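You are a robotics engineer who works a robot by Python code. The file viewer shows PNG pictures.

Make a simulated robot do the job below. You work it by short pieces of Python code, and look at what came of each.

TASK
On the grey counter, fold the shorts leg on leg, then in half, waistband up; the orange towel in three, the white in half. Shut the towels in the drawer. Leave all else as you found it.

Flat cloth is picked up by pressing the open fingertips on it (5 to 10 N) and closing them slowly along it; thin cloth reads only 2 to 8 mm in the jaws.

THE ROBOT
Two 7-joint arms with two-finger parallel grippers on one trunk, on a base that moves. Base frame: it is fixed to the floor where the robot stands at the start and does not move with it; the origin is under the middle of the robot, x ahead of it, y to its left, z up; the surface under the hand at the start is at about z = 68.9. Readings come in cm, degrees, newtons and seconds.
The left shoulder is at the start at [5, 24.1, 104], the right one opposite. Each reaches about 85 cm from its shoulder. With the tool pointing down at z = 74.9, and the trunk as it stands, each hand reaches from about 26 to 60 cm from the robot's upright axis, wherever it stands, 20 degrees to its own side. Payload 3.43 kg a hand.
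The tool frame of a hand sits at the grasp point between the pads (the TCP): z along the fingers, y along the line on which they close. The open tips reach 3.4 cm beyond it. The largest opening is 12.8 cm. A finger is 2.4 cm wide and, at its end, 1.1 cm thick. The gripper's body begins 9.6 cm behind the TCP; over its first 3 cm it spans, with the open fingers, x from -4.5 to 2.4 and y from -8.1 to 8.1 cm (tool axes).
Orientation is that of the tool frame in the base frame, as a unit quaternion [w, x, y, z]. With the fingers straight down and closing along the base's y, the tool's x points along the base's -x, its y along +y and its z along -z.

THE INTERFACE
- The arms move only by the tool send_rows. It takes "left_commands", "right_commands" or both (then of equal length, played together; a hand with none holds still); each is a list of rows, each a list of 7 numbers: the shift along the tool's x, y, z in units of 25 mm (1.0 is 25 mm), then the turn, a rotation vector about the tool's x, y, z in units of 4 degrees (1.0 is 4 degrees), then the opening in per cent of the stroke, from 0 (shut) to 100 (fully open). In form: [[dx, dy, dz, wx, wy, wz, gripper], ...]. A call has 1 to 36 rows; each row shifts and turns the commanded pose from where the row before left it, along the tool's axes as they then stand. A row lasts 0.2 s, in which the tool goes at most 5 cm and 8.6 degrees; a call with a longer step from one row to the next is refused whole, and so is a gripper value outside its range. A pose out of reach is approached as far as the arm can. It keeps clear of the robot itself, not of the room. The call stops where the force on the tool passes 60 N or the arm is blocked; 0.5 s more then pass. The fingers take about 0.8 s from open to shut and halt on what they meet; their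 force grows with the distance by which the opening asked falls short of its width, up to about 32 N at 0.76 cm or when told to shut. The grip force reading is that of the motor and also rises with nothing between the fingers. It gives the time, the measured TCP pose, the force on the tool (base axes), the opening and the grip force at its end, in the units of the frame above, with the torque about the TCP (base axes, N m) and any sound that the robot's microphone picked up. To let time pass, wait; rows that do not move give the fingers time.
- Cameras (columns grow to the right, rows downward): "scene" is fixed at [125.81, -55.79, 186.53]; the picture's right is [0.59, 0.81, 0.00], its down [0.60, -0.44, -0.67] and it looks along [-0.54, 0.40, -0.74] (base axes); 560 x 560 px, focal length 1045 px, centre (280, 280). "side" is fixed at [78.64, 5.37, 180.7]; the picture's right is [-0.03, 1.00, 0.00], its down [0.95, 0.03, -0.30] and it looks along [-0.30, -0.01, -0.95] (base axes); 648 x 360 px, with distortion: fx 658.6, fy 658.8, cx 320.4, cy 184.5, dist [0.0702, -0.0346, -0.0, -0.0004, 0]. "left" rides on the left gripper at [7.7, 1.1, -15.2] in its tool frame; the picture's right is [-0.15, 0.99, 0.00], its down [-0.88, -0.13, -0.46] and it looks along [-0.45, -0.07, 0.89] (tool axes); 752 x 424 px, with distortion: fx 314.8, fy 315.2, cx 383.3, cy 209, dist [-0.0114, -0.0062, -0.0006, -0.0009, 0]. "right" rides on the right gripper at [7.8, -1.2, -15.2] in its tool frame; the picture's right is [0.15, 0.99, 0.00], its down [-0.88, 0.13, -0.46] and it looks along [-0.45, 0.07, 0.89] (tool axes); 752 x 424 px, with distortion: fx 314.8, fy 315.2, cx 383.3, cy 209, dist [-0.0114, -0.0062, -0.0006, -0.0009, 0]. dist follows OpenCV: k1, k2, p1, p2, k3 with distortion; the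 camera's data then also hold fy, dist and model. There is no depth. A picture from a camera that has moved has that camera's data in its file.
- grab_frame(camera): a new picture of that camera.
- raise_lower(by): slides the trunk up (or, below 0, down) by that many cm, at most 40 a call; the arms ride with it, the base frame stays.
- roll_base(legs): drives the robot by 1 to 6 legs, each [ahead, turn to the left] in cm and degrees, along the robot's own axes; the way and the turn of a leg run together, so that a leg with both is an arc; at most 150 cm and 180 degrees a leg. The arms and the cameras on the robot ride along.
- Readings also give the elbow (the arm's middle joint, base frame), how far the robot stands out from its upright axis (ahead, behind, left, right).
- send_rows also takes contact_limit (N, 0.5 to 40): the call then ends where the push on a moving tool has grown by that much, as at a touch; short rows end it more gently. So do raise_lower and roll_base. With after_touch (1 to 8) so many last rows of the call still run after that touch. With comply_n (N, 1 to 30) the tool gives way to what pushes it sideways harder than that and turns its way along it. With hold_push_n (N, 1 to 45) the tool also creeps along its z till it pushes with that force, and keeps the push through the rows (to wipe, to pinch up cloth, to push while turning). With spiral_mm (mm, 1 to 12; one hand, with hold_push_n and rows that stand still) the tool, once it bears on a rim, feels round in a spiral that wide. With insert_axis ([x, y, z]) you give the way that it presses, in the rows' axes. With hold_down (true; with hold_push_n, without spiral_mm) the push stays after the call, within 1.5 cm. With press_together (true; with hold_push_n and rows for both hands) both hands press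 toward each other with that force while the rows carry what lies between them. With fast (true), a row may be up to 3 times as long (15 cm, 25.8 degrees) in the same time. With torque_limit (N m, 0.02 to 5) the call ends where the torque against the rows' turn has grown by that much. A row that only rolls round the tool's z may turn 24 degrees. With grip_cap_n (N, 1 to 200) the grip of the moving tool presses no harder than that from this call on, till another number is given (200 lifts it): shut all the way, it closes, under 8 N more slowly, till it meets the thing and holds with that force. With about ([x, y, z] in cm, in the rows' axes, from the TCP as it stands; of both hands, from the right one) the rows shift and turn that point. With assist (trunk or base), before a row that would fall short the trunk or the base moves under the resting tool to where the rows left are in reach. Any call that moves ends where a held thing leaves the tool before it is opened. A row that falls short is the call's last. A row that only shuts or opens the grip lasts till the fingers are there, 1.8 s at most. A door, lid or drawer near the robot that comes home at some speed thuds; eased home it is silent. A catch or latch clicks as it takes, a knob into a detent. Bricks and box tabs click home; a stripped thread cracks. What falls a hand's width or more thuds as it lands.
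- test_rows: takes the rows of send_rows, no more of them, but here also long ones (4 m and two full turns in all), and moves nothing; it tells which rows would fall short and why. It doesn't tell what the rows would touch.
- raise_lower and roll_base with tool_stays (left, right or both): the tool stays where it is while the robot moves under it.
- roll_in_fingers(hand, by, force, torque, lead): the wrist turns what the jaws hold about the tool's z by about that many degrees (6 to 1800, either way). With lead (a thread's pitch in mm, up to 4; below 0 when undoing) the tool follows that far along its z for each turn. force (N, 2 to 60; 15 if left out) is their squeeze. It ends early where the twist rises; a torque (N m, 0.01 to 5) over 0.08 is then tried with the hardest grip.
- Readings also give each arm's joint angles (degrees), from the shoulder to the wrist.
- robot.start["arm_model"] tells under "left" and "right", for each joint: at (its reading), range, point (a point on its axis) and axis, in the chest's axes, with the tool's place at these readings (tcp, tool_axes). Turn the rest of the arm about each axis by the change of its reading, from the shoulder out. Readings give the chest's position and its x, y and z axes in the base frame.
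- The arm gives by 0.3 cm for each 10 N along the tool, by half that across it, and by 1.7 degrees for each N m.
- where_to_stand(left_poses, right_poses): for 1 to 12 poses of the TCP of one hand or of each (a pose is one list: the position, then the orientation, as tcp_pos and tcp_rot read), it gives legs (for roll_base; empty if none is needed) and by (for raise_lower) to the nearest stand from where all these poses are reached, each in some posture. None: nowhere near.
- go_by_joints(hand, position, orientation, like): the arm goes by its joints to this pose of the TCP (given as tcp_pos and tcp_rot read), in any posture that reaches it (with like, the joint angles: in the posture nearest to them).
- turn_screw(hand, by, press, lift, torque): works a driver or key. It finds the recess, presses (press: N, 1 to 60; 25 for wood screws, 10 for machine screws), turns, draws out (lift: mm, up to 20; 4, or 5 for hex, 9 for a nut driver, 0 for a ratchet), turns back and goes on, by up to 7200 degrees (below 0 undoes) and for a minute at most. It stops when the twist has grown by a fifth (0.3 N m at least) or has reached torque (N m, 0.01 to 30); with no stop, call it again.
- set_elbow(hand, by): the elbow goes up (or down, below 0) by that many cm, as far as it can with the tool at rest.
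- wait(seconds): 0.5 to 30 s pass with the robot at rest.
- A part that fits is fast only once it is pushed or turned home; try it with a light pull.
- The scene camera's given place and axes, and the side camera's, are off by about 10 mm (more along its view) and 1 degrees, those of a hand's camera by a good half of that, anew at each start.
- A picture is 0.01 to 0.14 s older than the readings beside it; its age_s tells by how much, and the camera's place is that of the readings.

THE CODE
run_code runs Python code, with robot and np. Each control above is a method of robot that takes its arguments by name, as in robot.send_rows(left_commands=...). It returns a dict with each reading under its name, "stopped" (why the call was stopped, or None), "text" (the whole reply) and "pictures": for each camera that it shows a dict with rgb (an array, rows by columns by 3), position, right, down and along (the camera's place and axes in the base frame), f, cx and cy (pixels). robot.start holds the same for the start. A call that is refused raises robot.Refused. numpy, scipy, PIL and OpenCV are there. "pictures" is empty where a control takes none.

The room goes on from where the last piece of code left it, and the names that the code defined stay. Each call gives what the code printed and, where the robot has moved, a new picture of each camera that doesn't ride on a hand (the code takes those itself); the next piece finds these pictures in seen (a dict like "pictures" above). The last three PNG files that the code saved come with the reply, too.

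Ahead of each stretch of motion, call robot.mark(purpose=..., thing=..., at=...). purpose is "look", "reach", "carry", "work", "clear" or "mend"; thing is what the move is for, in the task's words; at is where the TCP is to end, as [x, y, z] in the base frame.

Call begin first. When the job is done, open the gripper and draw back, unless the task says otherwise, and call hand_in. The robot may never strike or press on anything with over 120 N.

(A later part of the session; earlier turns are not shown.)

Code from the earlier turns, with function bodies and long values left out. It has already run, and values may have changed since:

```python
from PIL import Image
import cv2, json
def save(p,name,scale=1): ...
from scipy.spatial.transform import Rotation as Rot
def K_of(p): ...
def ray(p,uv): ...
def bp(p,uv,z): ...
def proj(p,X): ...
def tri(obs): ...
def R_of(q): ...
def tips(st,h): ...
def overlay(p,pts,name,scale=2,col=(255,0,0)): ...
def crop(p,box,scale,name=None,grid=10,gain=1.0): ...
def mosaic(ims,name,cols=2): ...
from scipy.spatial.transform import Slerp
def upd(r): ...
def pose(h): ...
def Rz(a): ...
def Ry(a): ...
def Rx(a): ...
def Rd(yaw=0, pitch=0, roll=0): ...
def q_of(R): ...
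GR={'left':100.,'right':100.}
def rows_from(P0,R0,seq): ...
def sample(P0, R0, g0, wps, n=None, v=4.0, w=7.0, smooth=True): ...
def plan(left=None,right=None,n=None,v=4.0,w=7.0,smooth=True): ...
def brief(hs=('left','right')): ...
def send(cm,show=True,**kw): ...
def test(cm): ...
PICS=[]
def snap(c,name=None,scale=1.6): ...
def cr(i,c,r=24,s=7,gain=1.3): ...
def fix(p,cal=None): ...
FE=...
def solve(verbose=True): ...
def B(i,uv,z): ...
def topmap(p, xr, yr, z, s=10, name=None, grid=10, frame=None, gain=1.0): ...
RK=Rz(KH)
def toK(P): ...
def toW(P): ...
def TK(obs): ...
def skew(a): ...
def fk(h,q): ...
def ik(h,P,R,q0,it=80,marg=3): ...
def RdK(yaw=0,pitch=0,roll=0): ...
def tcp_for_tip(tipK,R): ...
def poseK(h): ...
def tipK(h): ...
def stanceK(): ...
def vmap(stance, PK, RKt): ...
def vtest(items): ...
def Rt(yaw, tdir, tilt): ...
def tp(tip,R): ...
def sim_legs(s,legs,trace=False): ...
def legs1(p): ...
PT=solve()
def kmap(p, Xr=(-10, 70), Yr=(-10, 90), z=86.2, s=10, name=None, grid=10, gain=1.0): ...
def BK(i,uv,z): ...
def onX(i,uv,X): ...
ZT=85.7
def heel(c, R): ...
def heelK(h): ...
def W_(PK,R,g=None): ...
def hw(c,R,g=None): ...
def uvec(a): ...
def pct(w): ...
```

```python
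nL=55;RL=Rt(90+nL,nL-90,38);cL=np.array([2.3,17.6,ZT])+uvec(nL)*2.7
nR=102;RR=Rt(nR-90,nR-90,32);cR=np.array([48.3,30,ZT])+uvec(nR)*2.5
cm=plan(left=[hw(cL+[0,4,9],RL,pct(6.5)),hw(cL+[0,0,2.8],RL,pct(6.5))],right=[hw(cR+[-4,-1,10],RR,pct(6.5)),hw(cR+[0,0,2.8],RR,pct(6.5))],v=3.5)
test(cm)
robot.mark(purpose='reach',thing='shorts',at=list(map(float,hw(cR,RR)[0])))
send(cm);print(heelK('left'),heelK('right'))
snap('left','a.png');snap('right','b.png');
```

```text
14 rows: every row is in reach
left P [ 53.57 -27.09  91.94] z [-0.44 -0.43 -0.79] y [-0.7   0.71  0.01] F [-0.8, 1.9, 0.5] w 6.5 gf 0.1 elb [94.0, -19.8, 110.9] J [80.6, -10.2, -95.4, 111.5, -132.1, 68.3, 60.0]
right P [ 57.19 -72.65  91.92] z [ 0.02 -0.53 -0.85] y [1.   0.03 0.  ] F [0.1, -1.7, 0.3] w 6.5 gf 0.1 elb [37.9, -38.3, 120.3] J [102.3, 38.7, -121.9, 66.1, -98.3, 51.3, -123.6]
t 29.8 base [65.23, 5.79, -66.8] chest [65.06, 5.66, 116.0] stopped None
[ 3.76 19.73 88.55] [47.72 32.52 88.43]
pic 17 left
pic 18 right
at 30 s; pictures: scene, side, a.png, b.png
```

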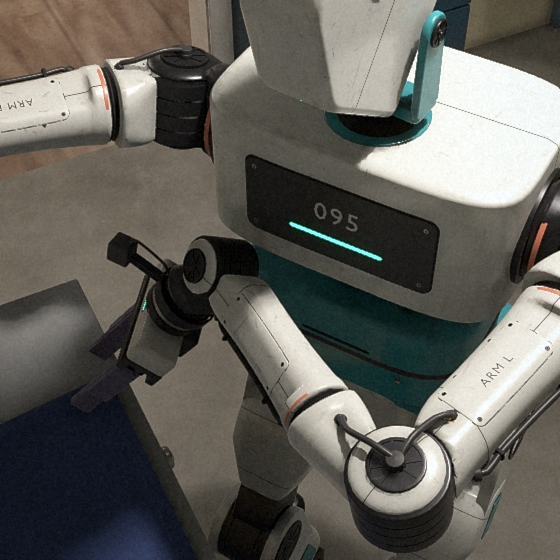

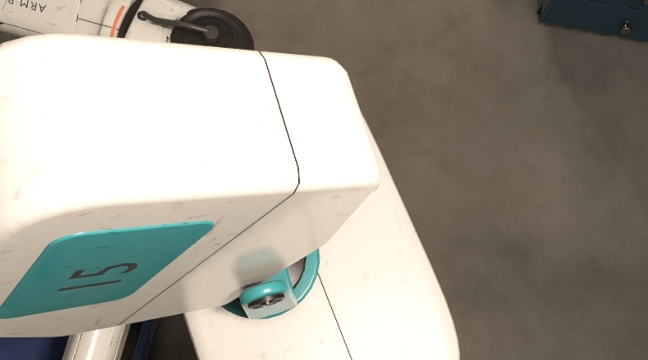

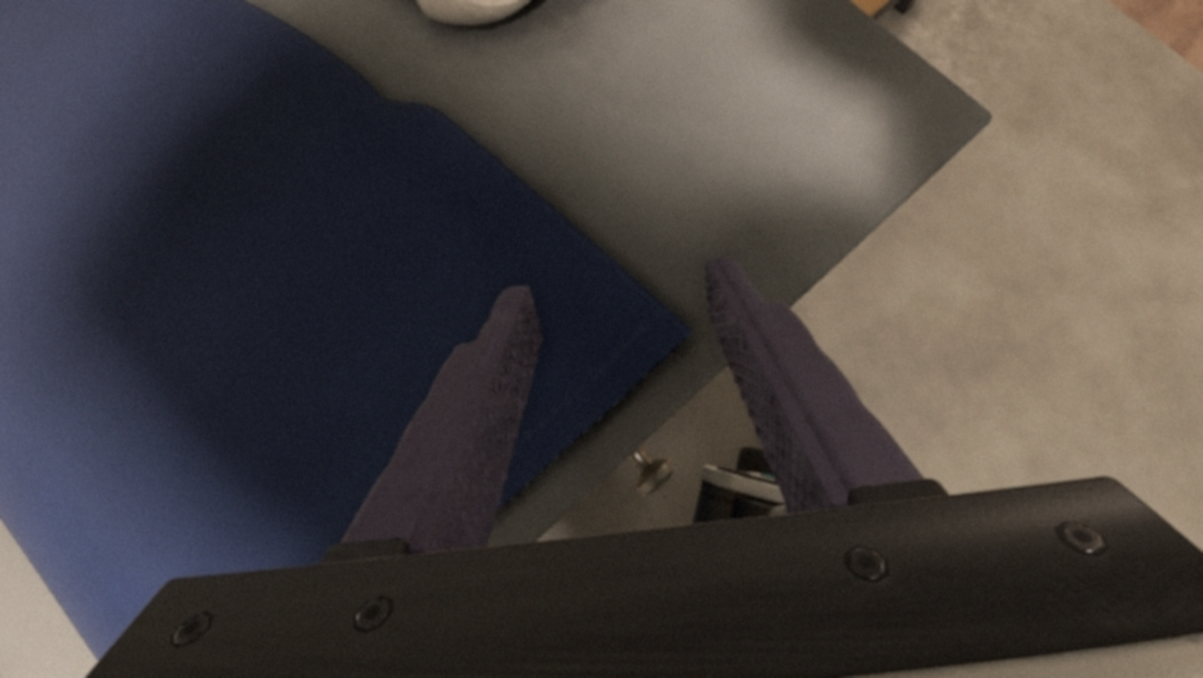

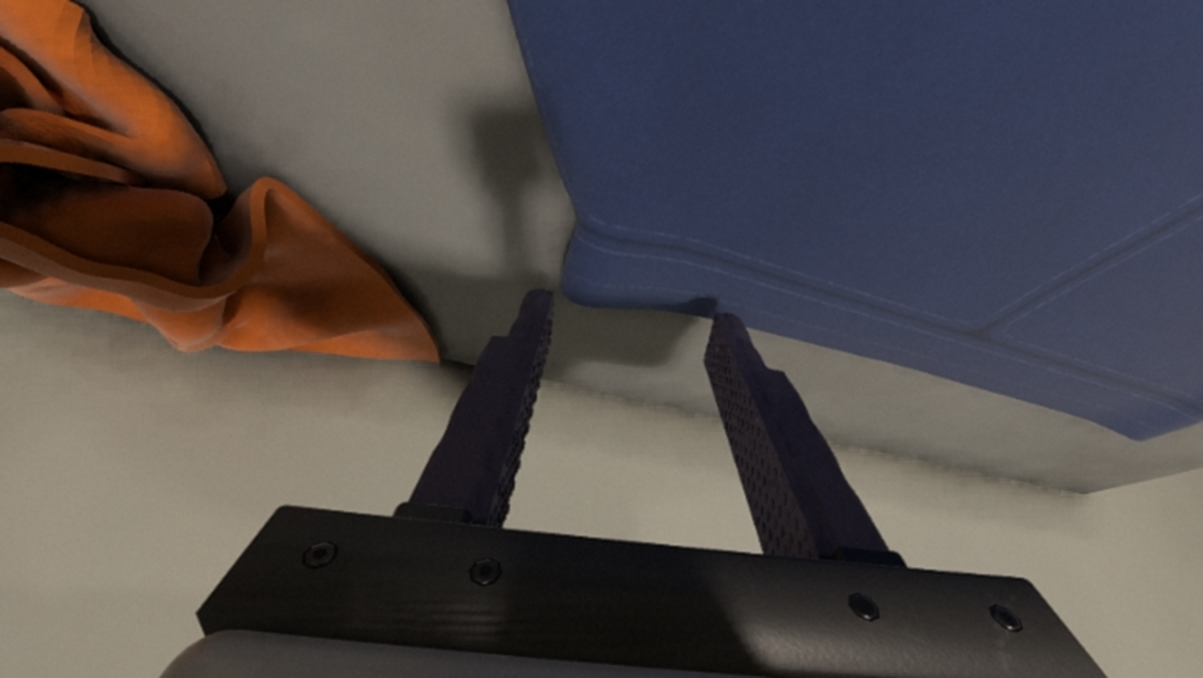

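```python
r=send(plan(right=[hw(cR+[0,0,-0.6],RR)],n=8),contact_limit=6);print(heelK('right'))
snap('right','a.png');
```

```text
right P [ 57.13 -72.73  89.84] z [ 0.01 -0.53 -0.85] y [1.   0.02 0.  ] F [0.1, -1.2, 1.4] w 6.5 gf 0.2 elb [38.2, -38.5, 119.3] J [99.8, 38.2, -122.1, 65.2, -99.8, 49.3, -121.8]
t 31.8 base [65.23, 5.79, -66.8] chest [65.05, 5.7, 115.99] stopped stopped in row 7 (right hand): the force on the tool changed by as much as was asked; the commanded pose now lies on the row's line, as far along as the tool got
[47.82 32.48 86.35]
pic 19 right
at 32 s; pictures: scene, side, a.png
```

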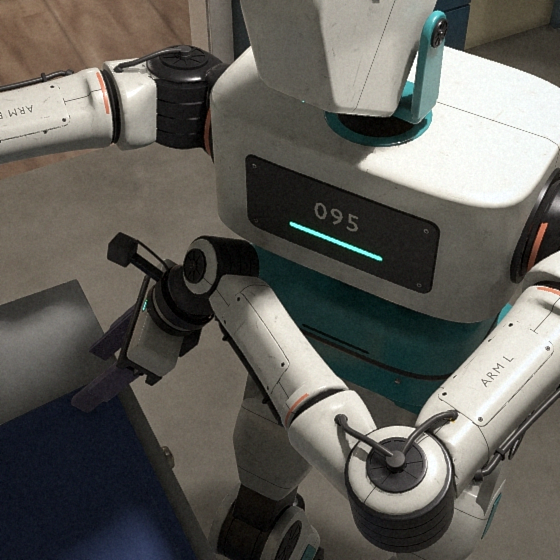

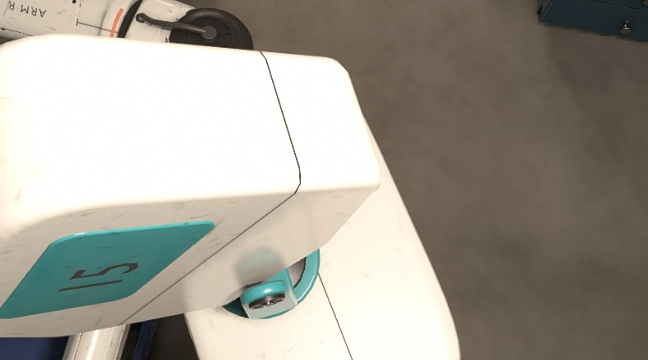

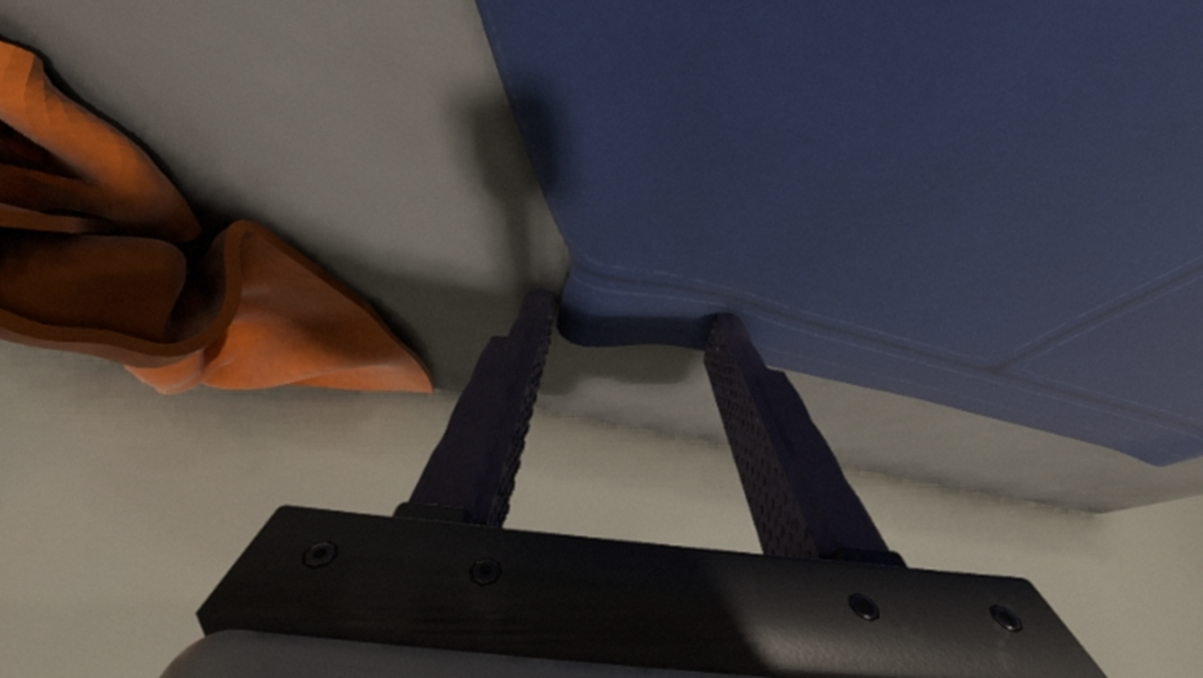

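```python
def pinch_rows(w0,shift,n=12,pre=3,post=3):
    # shift: total cm along the tool's y while the fingers close
    rows=[[0,0,0,0,0,0,pct(w0)] for _ in range(pre)]
    for k in range(n+post):
        g=pct(w0)*max(0,1-(k+1)/n)
        dy=shift/2.5/(n-1) if 1<=k<n else 0
        rows.append([0,dy,0,0,0,0,g])
    return [[float(x) for x in r] for r in rows]
robot.mark(purpose='reach',thing='shorts',at=list(map(float,hw(cR+uvec(nR)*2.7,RR)[0])))
r=send({'right_commands':pinch_rows(6.5,2.7)},hold_push_n=7);print(heelK('right'))
snap('right','a.png');
```

```text
right P [ 59.83 -73.    89.79] z [ 0.01 -0.54 -0.84] y [ 1.    0.02 -0.  ] F [-3.0, -1.7, 8.3] w 0.84 gf 12.8 elb [40.7, -39.0, 118.9] J [98.4, 33.7, -121.1, 61.3, -99.3, 50.2, -121.3]
t 36.0 base [65.22, 5.79, -66.8] chest [65.04, 5.76, 116.0] stopped None
[47.61 35.17 86.3 ]
pic 20 right
at 36 s; pictures: scene, side, a.png
```

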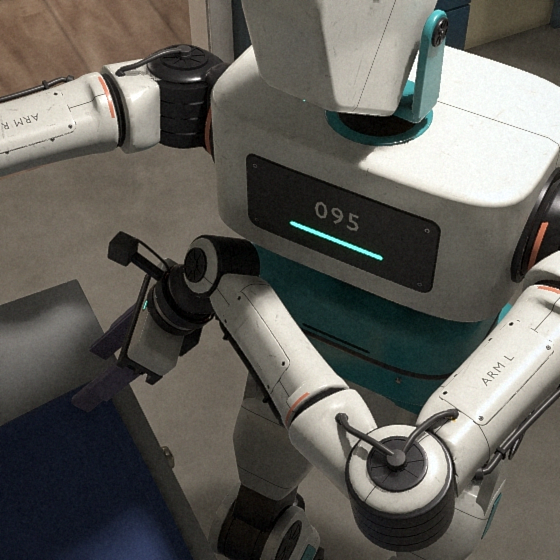

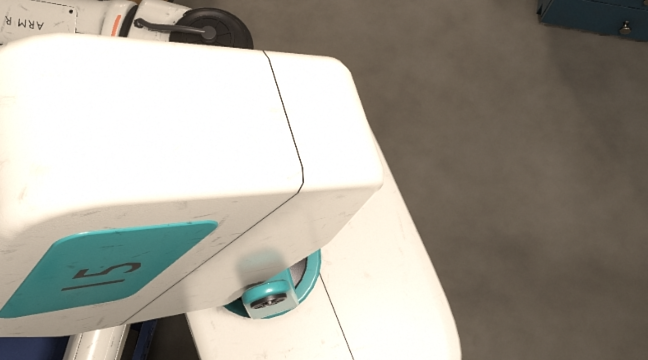

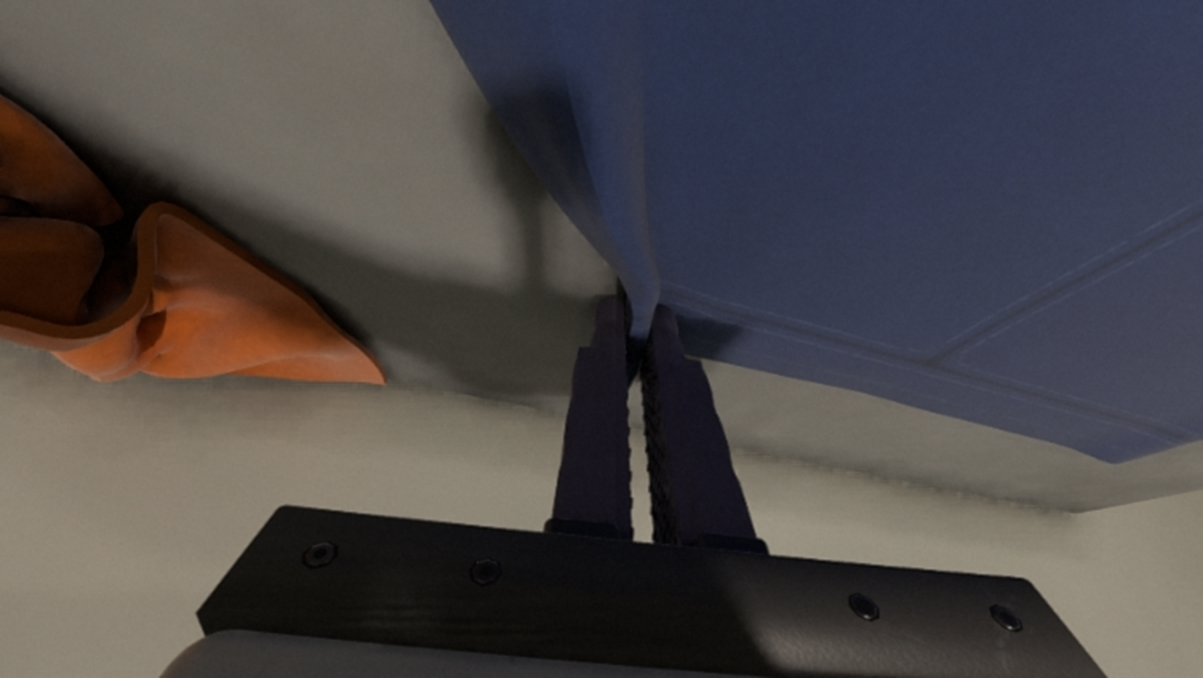

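```python
robot.mark(purpose='reach',thing='shorts',at=list(map(float,hw(cL+uvec(nL)*2.7,RL)[0])))
r=send(plan(left=[hw(cL+[0,0,0.0],RL)],n=6),contact_limit=6);print(heelK('left'))
r=send({'left_commands':pinch_rows(6.5,-2.7)},hold_push_n=7);print(heelK('left'));brief()
snap('left','a.png');
```

```text
left P [ 53.6  -27.18  89.66] z [-0.44 -0.43 -0.79] y [-0.7   0.72  0.  ] F [-1.3, 1.3, 2.8] w 6.5 gf 0.0 elb [94.0, -19.5, 109.5] J [78.2, -10.0, -98.3, 110.4, -135.4, 66.6, 60.2]
t 38.0 base [65.23, 5.79, -66.8] chest [65.06, 5.69, 115.98] stopped stopped in row 6 (left hand): the force on the tool changed by as much as was asked; the commanded pose now lies on the row's line, as far along as the tool got
[ 3.85 19.78 86.28]
left P [ 55.17 -29.24  89.59] z [-0.45 -0.43 -0.78] y [-0.7   0.72 -0.  ] F [-2.7, 1.0, 10.9] w 0.58 gf 4.5 elb [95.8, -19.2, 109.6] J [78.5, -6.7, -97.9, 109.3, -134.2, 63.5, 56.3]
t 42.2 base [65.22, 5.79, -66.8] chest [65.06, 5.74, 116.0] stopped None
[ 5.61 21.69 86.21]
left P [ 55.17 -29.24  89.59] z [-0.45 -0.43 -0.78] y [-0.7   0.72 -0.  ] F [-2.7, 1.0, 10.9] w 0.58 gf 4.5 elb [95.8, -19.2, 109.6] J [78.5, -6.7, -97.9, 109.3, -134.2, 63.5, 56.3]
right P [ 59.8  -72.99  89.85] z [ 0.01 -0.54 -0.84] y [ 1.    0.02 -0.  ] F [0.6, -0.2, 2.3] w 0.84 gf 12.7 elb [40.6, -39.0, 118.9] J [98.5, 33.9, -121.2, 61.6, -99.5, 50.2, -121.1]
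t 42.2 base [65.22, 5.79, -66.8] chest [65.06, 5.74, 116.0] stopped None
pic 21 left
at 42 s; pictures: scene, side, a.png
```

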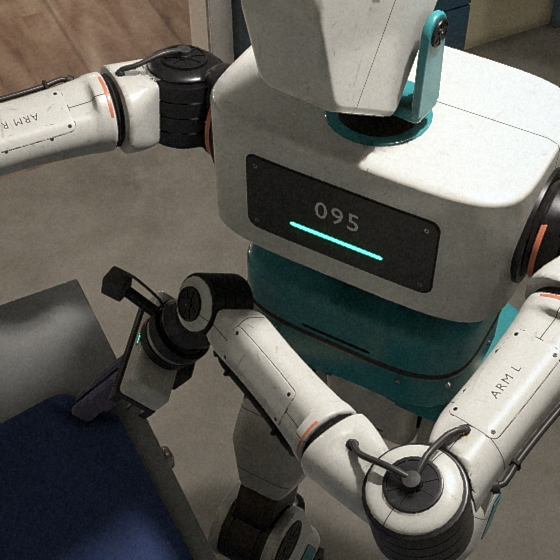

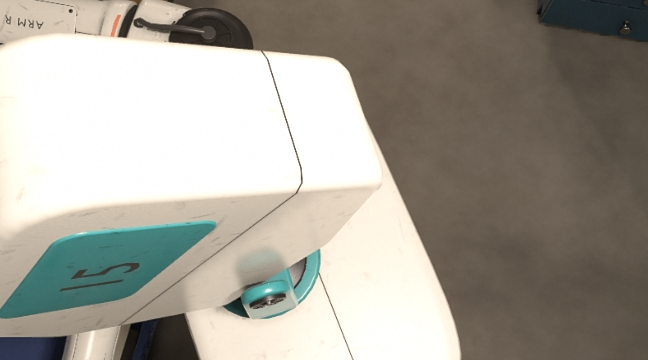

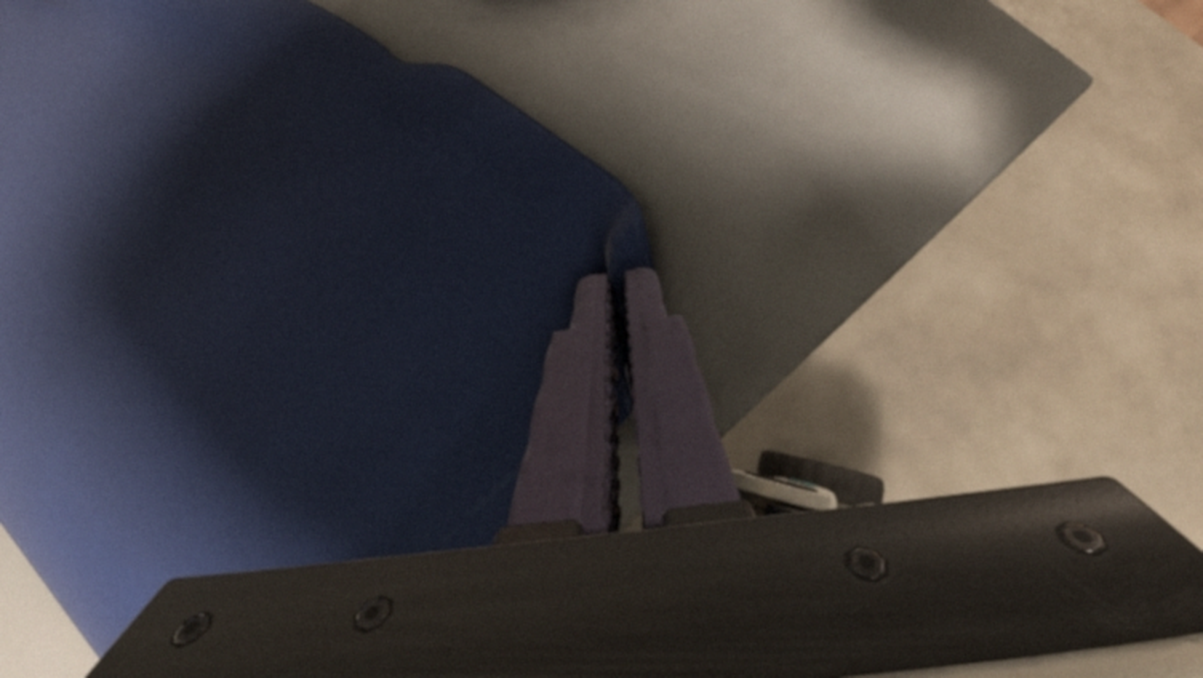

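```python
def slerp(Ra,Rb,t): return Slerp([0,1],Rot.from_matrix([Ra,Rb]))(t).as_matrix()
def tw(tip,R,g=None): return W_(*tp(tip,R),g)
def arc_pts(p0,p1,h,ss,k=0.15):
    # from p0 over a top of height h to p1; s in degrees
    p0=np.array(p0,float);p1=np.array(p1,float);m=(p0+p1)/2;out=[]
    for s in ss:
        f=1-k*np.sin(np.radians(2*s))**2
        out.append(m+(p0-m)*np.cos(np.radians(s))*f+np.array([0,0,h*np.sin(np.radians(s))*f]))
    return out
H0=tipK('left');A0=tipK('right');print(H0,A0)
RLa=Rt(180,-55,25);RRa=Rt(0,33,48)
ss=[15,30,45,60,75,90]
Hs=arc_pts(H0,[H0[0]-0.3,98.6-H0[1],H0[2]],25.3,ss);As=arc_pts(A0,[A0[0]-0.3,98.6-A0[1],A0[2]],12.3,ss)
def seq_send(left=None,right=None,n=20):
    # way points reached at the same times by both hands
    from scipy.interpolate import PchipInterpolator
    cm={}
    wt=np.ones(n);wt[0]=wt[-1]=0.4;wt[1]=wt[-2]=0.8
    for h,wps in (('left',left),('right',right)):
        if not wps: continue
        P0,R0=pose(h);Ps=[P0];Rs=[R0];gs=[GR[h]]
        for P,R,g in wps: Ps.append(np.array(P,float));Rs.append(Rs[-1] if R is None else R);gs.append(gs[-1] if g is None else g)
        c=np.linspace(0,1,len(Ps));t=np.minimum(np.cumsum(wt)/wt.sum(),1)
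        f=PchipInterpolator(c,np.array(Ps));sl=Slerp(c,Rot.from_matrix(np.array(Rs)))
        cm[h+'_commands']=rows_from(P0,R0,[(f(x),sl(x).as_matrix(),np.interp(x,c,gs)) for x in t])
    return cm
cm=seq_send(left=[tw(p,slerp(RL,RLa,s/90),0) for p,s in zip(Hs,ss)],right=[tw(p,slerp(RR,RRa,s/90),0) for p,s in zip(As,ss)],n=20)
r=test(cm)
if r.get('every row is in reach') is not None or 'every row' in r['text']:
    robot.mark(purpose='work',thing='shorts',at=list(map(float,tw(As[-1],RRa)[0])))
    send(cm);print(tipK('left'),tipK('right'))
    snap('left','a.png');snap('right','b.png')
```

```text
[ 6.34 21.17 86.93] [48.56 35.35 86.98]
20 rows: every row is in reach
left P [ 82.65 -35.37 115.01] z [-0.37 -0.17 -0.91] y [-0.92  0.21  0.34] F [0.2, -1.9, -0.4] w 0.31 gf 31.7 elb [109.2, -12.9, 120.7] J [97.2, 20.6, -61.2, 88.0, -76.1, 98.0, 40.4]
right P [ 72.7  -74.97 101.32] z [ 0.28 -0.69 -0.67] y [ 0.92 -0.02  0.4 ] F [-2.0, -1.0, 0.9] w 0.79 gf 11.7 elb [43.8, -39.0, 121.3] J [102.4, 27.9, -113.0, 60.5, -105.2, 42.0, -100.4]
t 46.7 base [65.23, 5.79, -66.8] chest [65.06, 5.66, 115.99] stopped None
[  6.4   49.39 111.91] [48.47 49.39 99.05]
pic 22 left
pic 23 right
at 47 s; pictures: scene, side, a.png, b.png
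```

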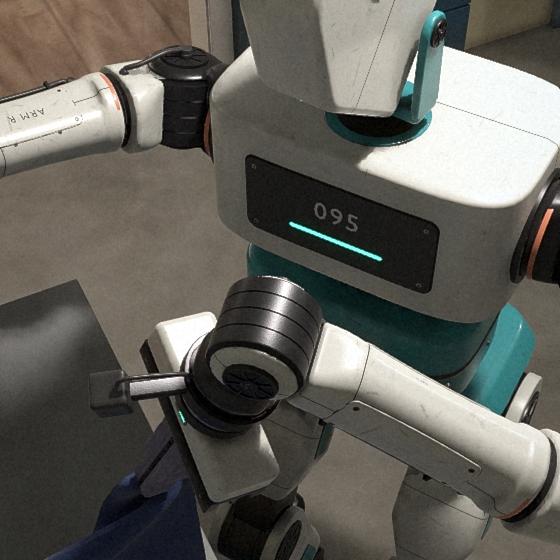

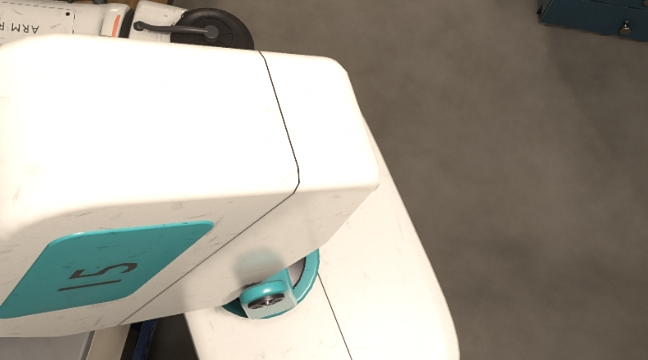

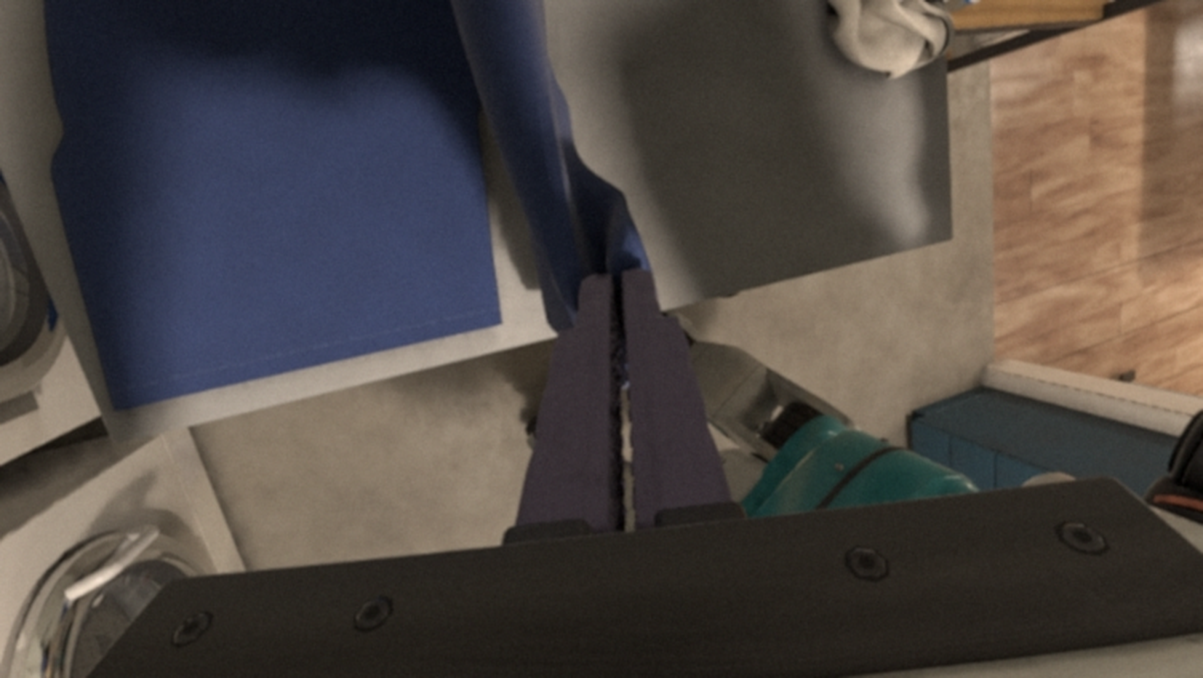

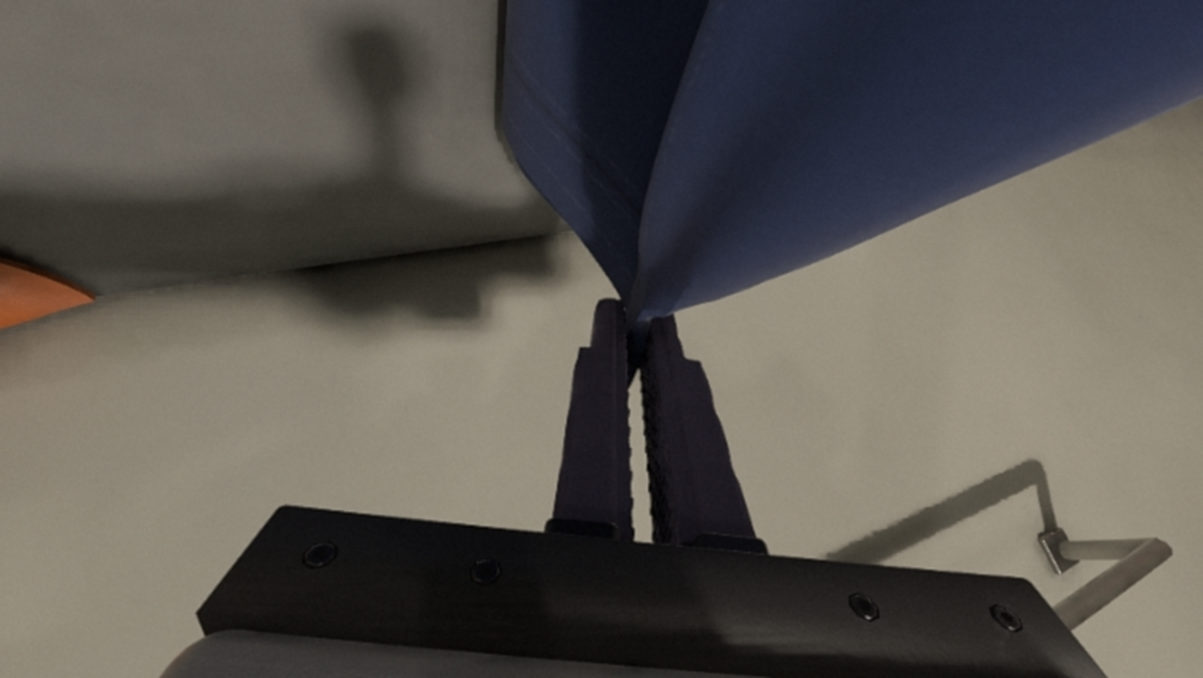

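```python
for n,uv in dict(hemL=(115,410),hemLi=(501,323),notch=(55,158),legtip=(556,330)).items(): print(n,BK(22,np.array(uv)/1.6,86.2))
print('waist fold',BK(23,np.array((500,130))/1.6,86.2),BK(23,np.array((520,170))/1.6,86.2))
print('rail bracket',onX(23,np.array((1055,550))/1.6,62),onX(23,np.array((1165,548))/1.6,55))
print(sim_legs(stanceK(),[[8,20]]))
robot.mark(purpose='work',thing='shorts',at=list(map(float,pose('right')[0])))
r=upd(robot.roll_base(legs=[[8,20]],tool_stays='both'));brief();print(stanceK(),tipK('left'),tipK('right'))
```

```text
hemL [ 2.73 80.61 86.2 ]
hemLi [ 2.53 52.38 86.2 ]
notch [20.1  78.33 86.2 ]
legtip [ 0.8  47.83 86.2 ]
waist fold [50.74 47.33 86.2 ] [54.02 48.69 86.2 ]
rail bracket [ 62.    83.36 119.79] [ 55.    83.88 119.97]
[-25.92  31.37  53.77]
left P [ 82.6  -35.32 114.96] z [-0.37 -0.17 -0.91] y [-0.92  0.21  0.34] F [-0.4, -0.3, -0.2] w 0.31 gf 31.9 elb [109.4, -11.9, 122.4] J [100.2, -0.8, -62.9, 84.7, -73.8, 94.5, 39.1]
right P [ 72.62 -74.98 101.45] z [ 0.28 -0.68 -0.67] y [ 0.92 -0.02  0.4 ] F [0.6, 0.4, 0.9] w 0.79 gf 11.3 elb [38.4, -47.1, 119.2] J [119.9, 77.8, -121.4, 107.3, -125.6, 57.7, -85.2]
t 51.1 base [69.37, -0.91, -47.0] chest [69.3, -0.97, 116.0] stopped None
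[-25.84  31.16  53.57] [  6.35  49.34 111.86] [48.48 49.31 99.16]
at 51 s; pictures: scene, side
```

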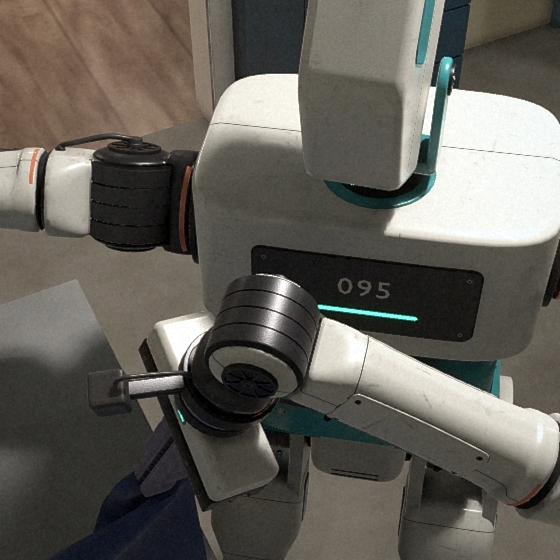

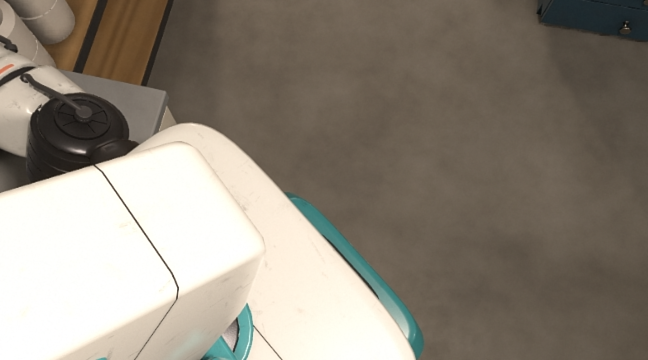

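```python
RLe=Rt(212,-58,22);RRe=Rt(-12,35,33)
Hs=[[6.6,53.5,110.2],[6.6,58.5,107.5],[6.6,63.5,104],[6.6,68.5,99.8],[6.6,73.3,94.3],[6.6,76.5,87.9]]
As=[[48.5,52,98.6],[48.5,54.8,97.2],[48.5,57.3,95.3],[48.5,59.7,93.3],[48.5,61.8,90.8],[48.5,63.0,88.0]]
cm=seq_send(left=[tw(p,slerp(RLa,RLe,(k+1)/6),0) for k,p in enumerate(Hs)],right=[tw(p,slerp(RRa,RRe,(k+1)/6),0) for k,p in enumerate(As)],n=20)
r=test(cm)
def ok(r): return 'every row is in reach' in r['text']
if ok(r):
    robot.mark(purpose='work',thing='shorts',at=list(map(float,tw(As[-1],RRe)[0])))
    send(cm);print(tipK('left'),tipK('right'))
    snap('left','a.png');snap('right','b.png')
```

```text
20 rows: every row is in reach
left P [109.2  -40.67  91.04] z [-0.35 -0.14 -0.93] y [-0.86 -0.34  0.38] F [0.4, -2.3, 4.2] w 0.29 gf 31.9 elb [114.2, -7.5, 111.2] J [80.0, 11.5, -75.2, 53.8, -84.7, 86.9, 19.1]
right P [ 86.28 -78.08  90.89] z [ 0.23 -0.5  -0.84] y [ 0.87 -0.27  0.4 ] F [-0.2, -0.4, 0.5] w 0.79 gf 11.9 elb [55.9, -52.0, 119.0] J [99.6, 44.6, -117.9, 69.5, -103.0, 49.6, -79.7]
t 56.2 base [69.37, -0.91, -47.0] chest [69.3, -0.96, 115.99] stopped None
[ 6.62 76.53 87.89] [48.44 63.01 88.05]
pic 24 left
pic 25 right
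at 56 s; pictures: scene, side, a.png, b.png
```

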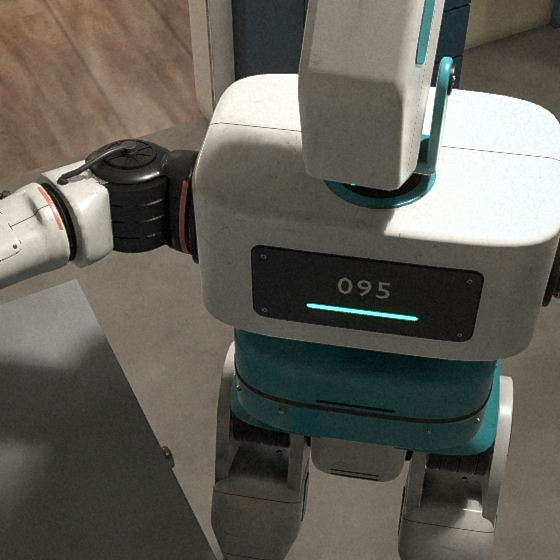

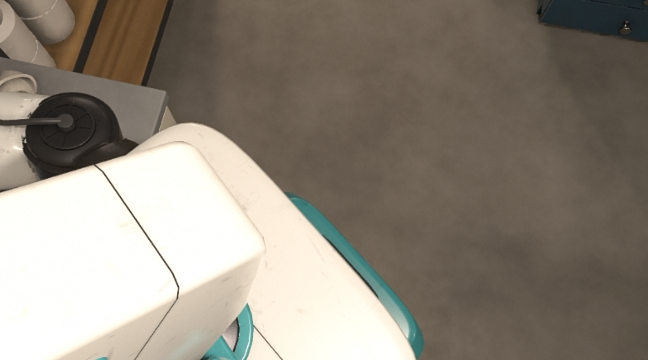

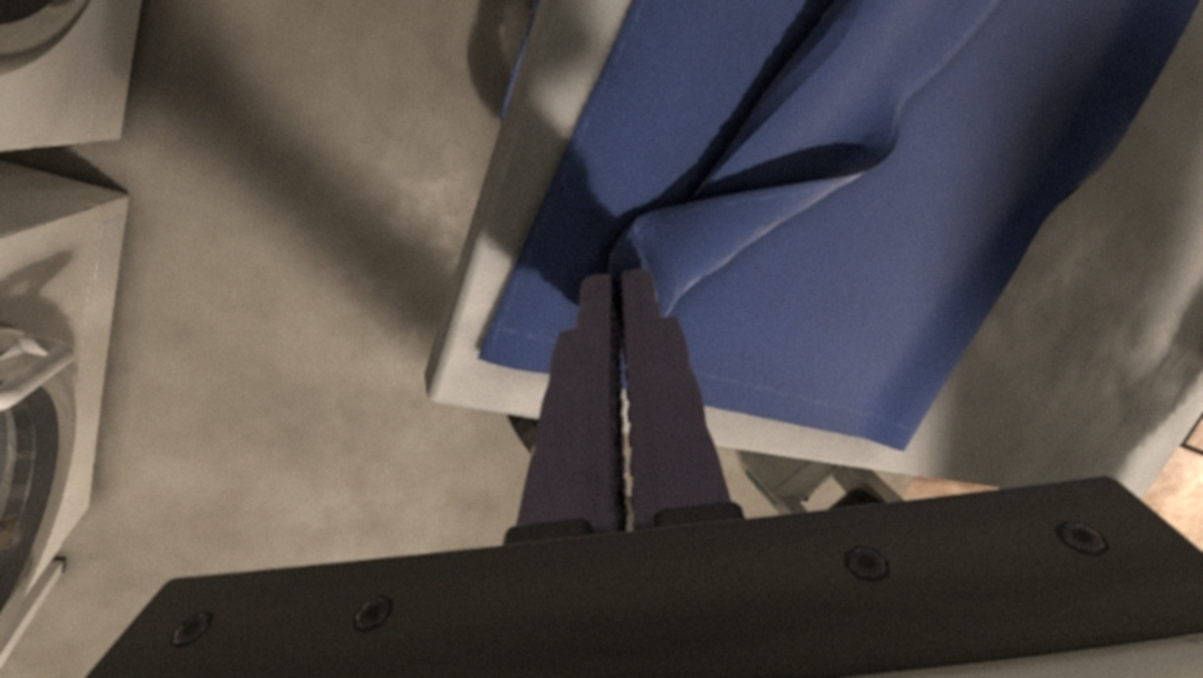

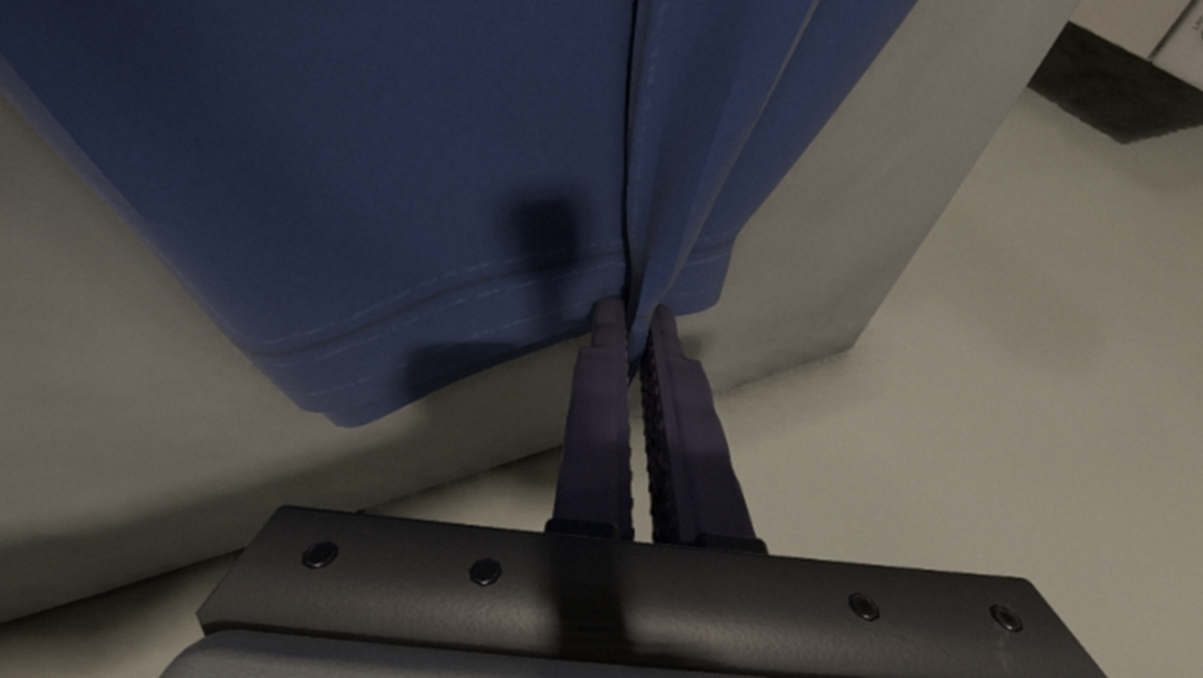

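```python
kmap(PICS[24],(-5,45),(35,90),86.8,16,'c.png',5,1.3)
H1=tipK('left');A1=tipK('right')
RLf=Rt(205,-60,8);RRf=Rt(-8,15,28)
cm=seq_send(left=[tw(H1+[-0.3,1.2,0.4],slerp(RLe,RLf,.3),pct(3)),tw(H1+[-0.8,3,0.9],slerp(RLe,RLf,.7),pct(6)),tw(H1+[-1,6,1.6],RLf,pct(6.5)),tw(H1+[-1,7,6],RLf,pct(6.5)),tw(H1+[-1,2,17],RLf,pct(6.5))],
 right=[tw(A1+[0,1.2,0.4],slerp(RRe,RRf,.3),pct(3)),tw(A1+[-0.3,3,0.9],slerp(RRe,RRf,.7),pct(6)),tw(A1+[-0.8,6,1.6],RRf,pct(6.5)),tw(A1+[-2,6,6],RRf,pct(6.5)),tw(A1+[-7,-3,17],RRf,pct(6.5))],n=22)
r=test(cm)
if ok(r):
    robot.mark(purpose='clear',thing='shorts',at=list(map(float,tw(A1+[-7,-3,17],RRf)[0])))
    send(cm);print(tipK('left'),tipK('right'))
    snap('left','a.png');snap('right','b.png')
```

```text
22 rows: every row is in reach
left P [110.54 -40.38 108.38] z [-0.13 -0.04 -0.99] y [-0.96 -0.25  0.13] F [0.3, 1.3, 0.9] w 6.58 gf 0.1 elb [110.5, -10.9, 122.6] J [101.4, 2.2, -76.1, 42.0, -85.1, 105.7, 14.6]
right P [ 85.29 -70.87 108.06] z [ 0.03 -0.47 -0.88] y [ 0.94 -0.27  0.18] F [1.1, -0.4, -0.2] w 6.58 gf 0.1 elb [56.2, -49.8, 127.8] J [120.5, 40.5, -115.9, 76.6, -93.1, 81.3, -85.7]
t 61.1 base [69.37, -0.91, -47.0] chest [69.32, -0.98, 115.96] stopped None
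[  5.62  78.47 105.01] [ 41.54  60.04 105.05]
pic 26 left
pic 27 right
at 61 s; pictures: scene, side, c.png, a.png, b.png
```

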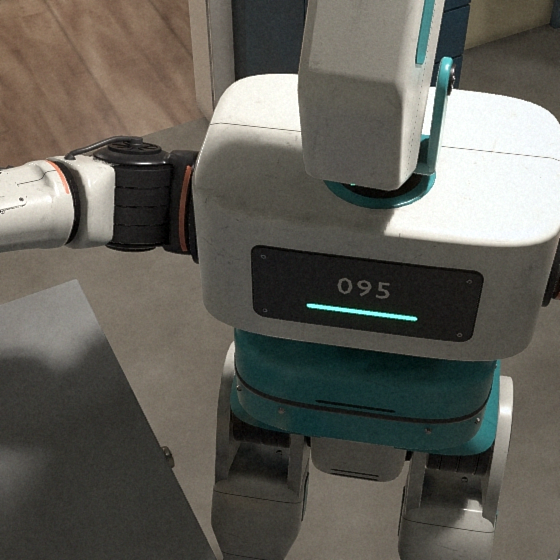

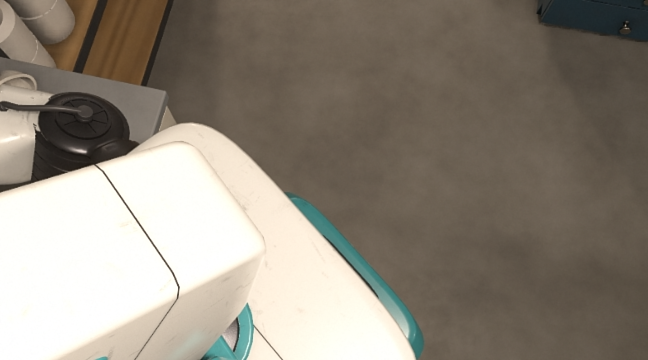

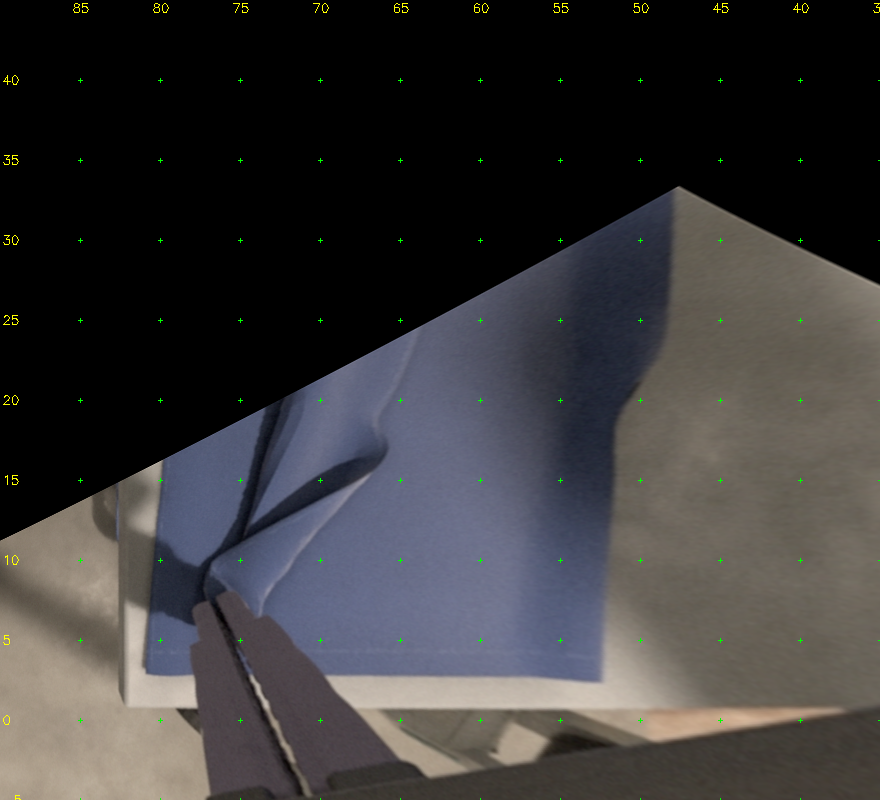

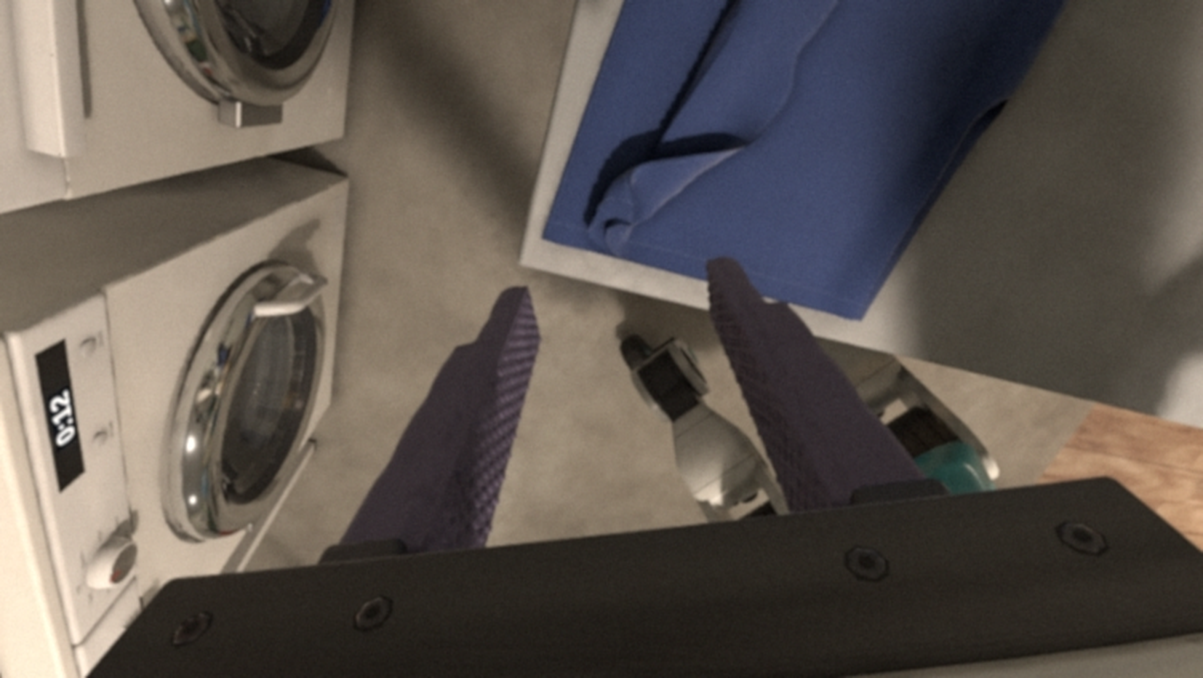

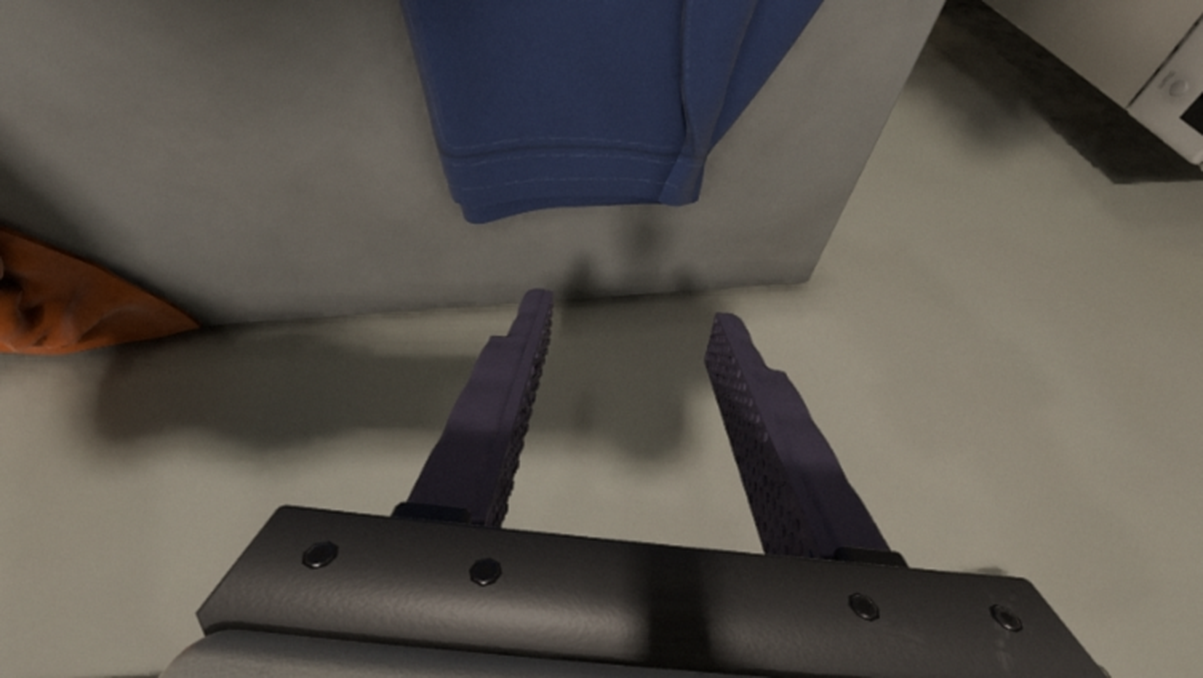

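```python
a=kmap(PICS[26],(-5,60),(40,90),87.3,14,None,5,1.5);b=kmap(PICS[27],(-5,60),(40,90),87.3,14,None,5,1.5)
mosaic([a,b],'a.png')
crop(PICS[26],(320,0,560,180),5,'b.png',20,1.5);crop(PICS[27],(230,0,530,160),4,'c.png',20,1.6);
```

```text
at 61 s; pictures: a.png, b.png, c.png
```

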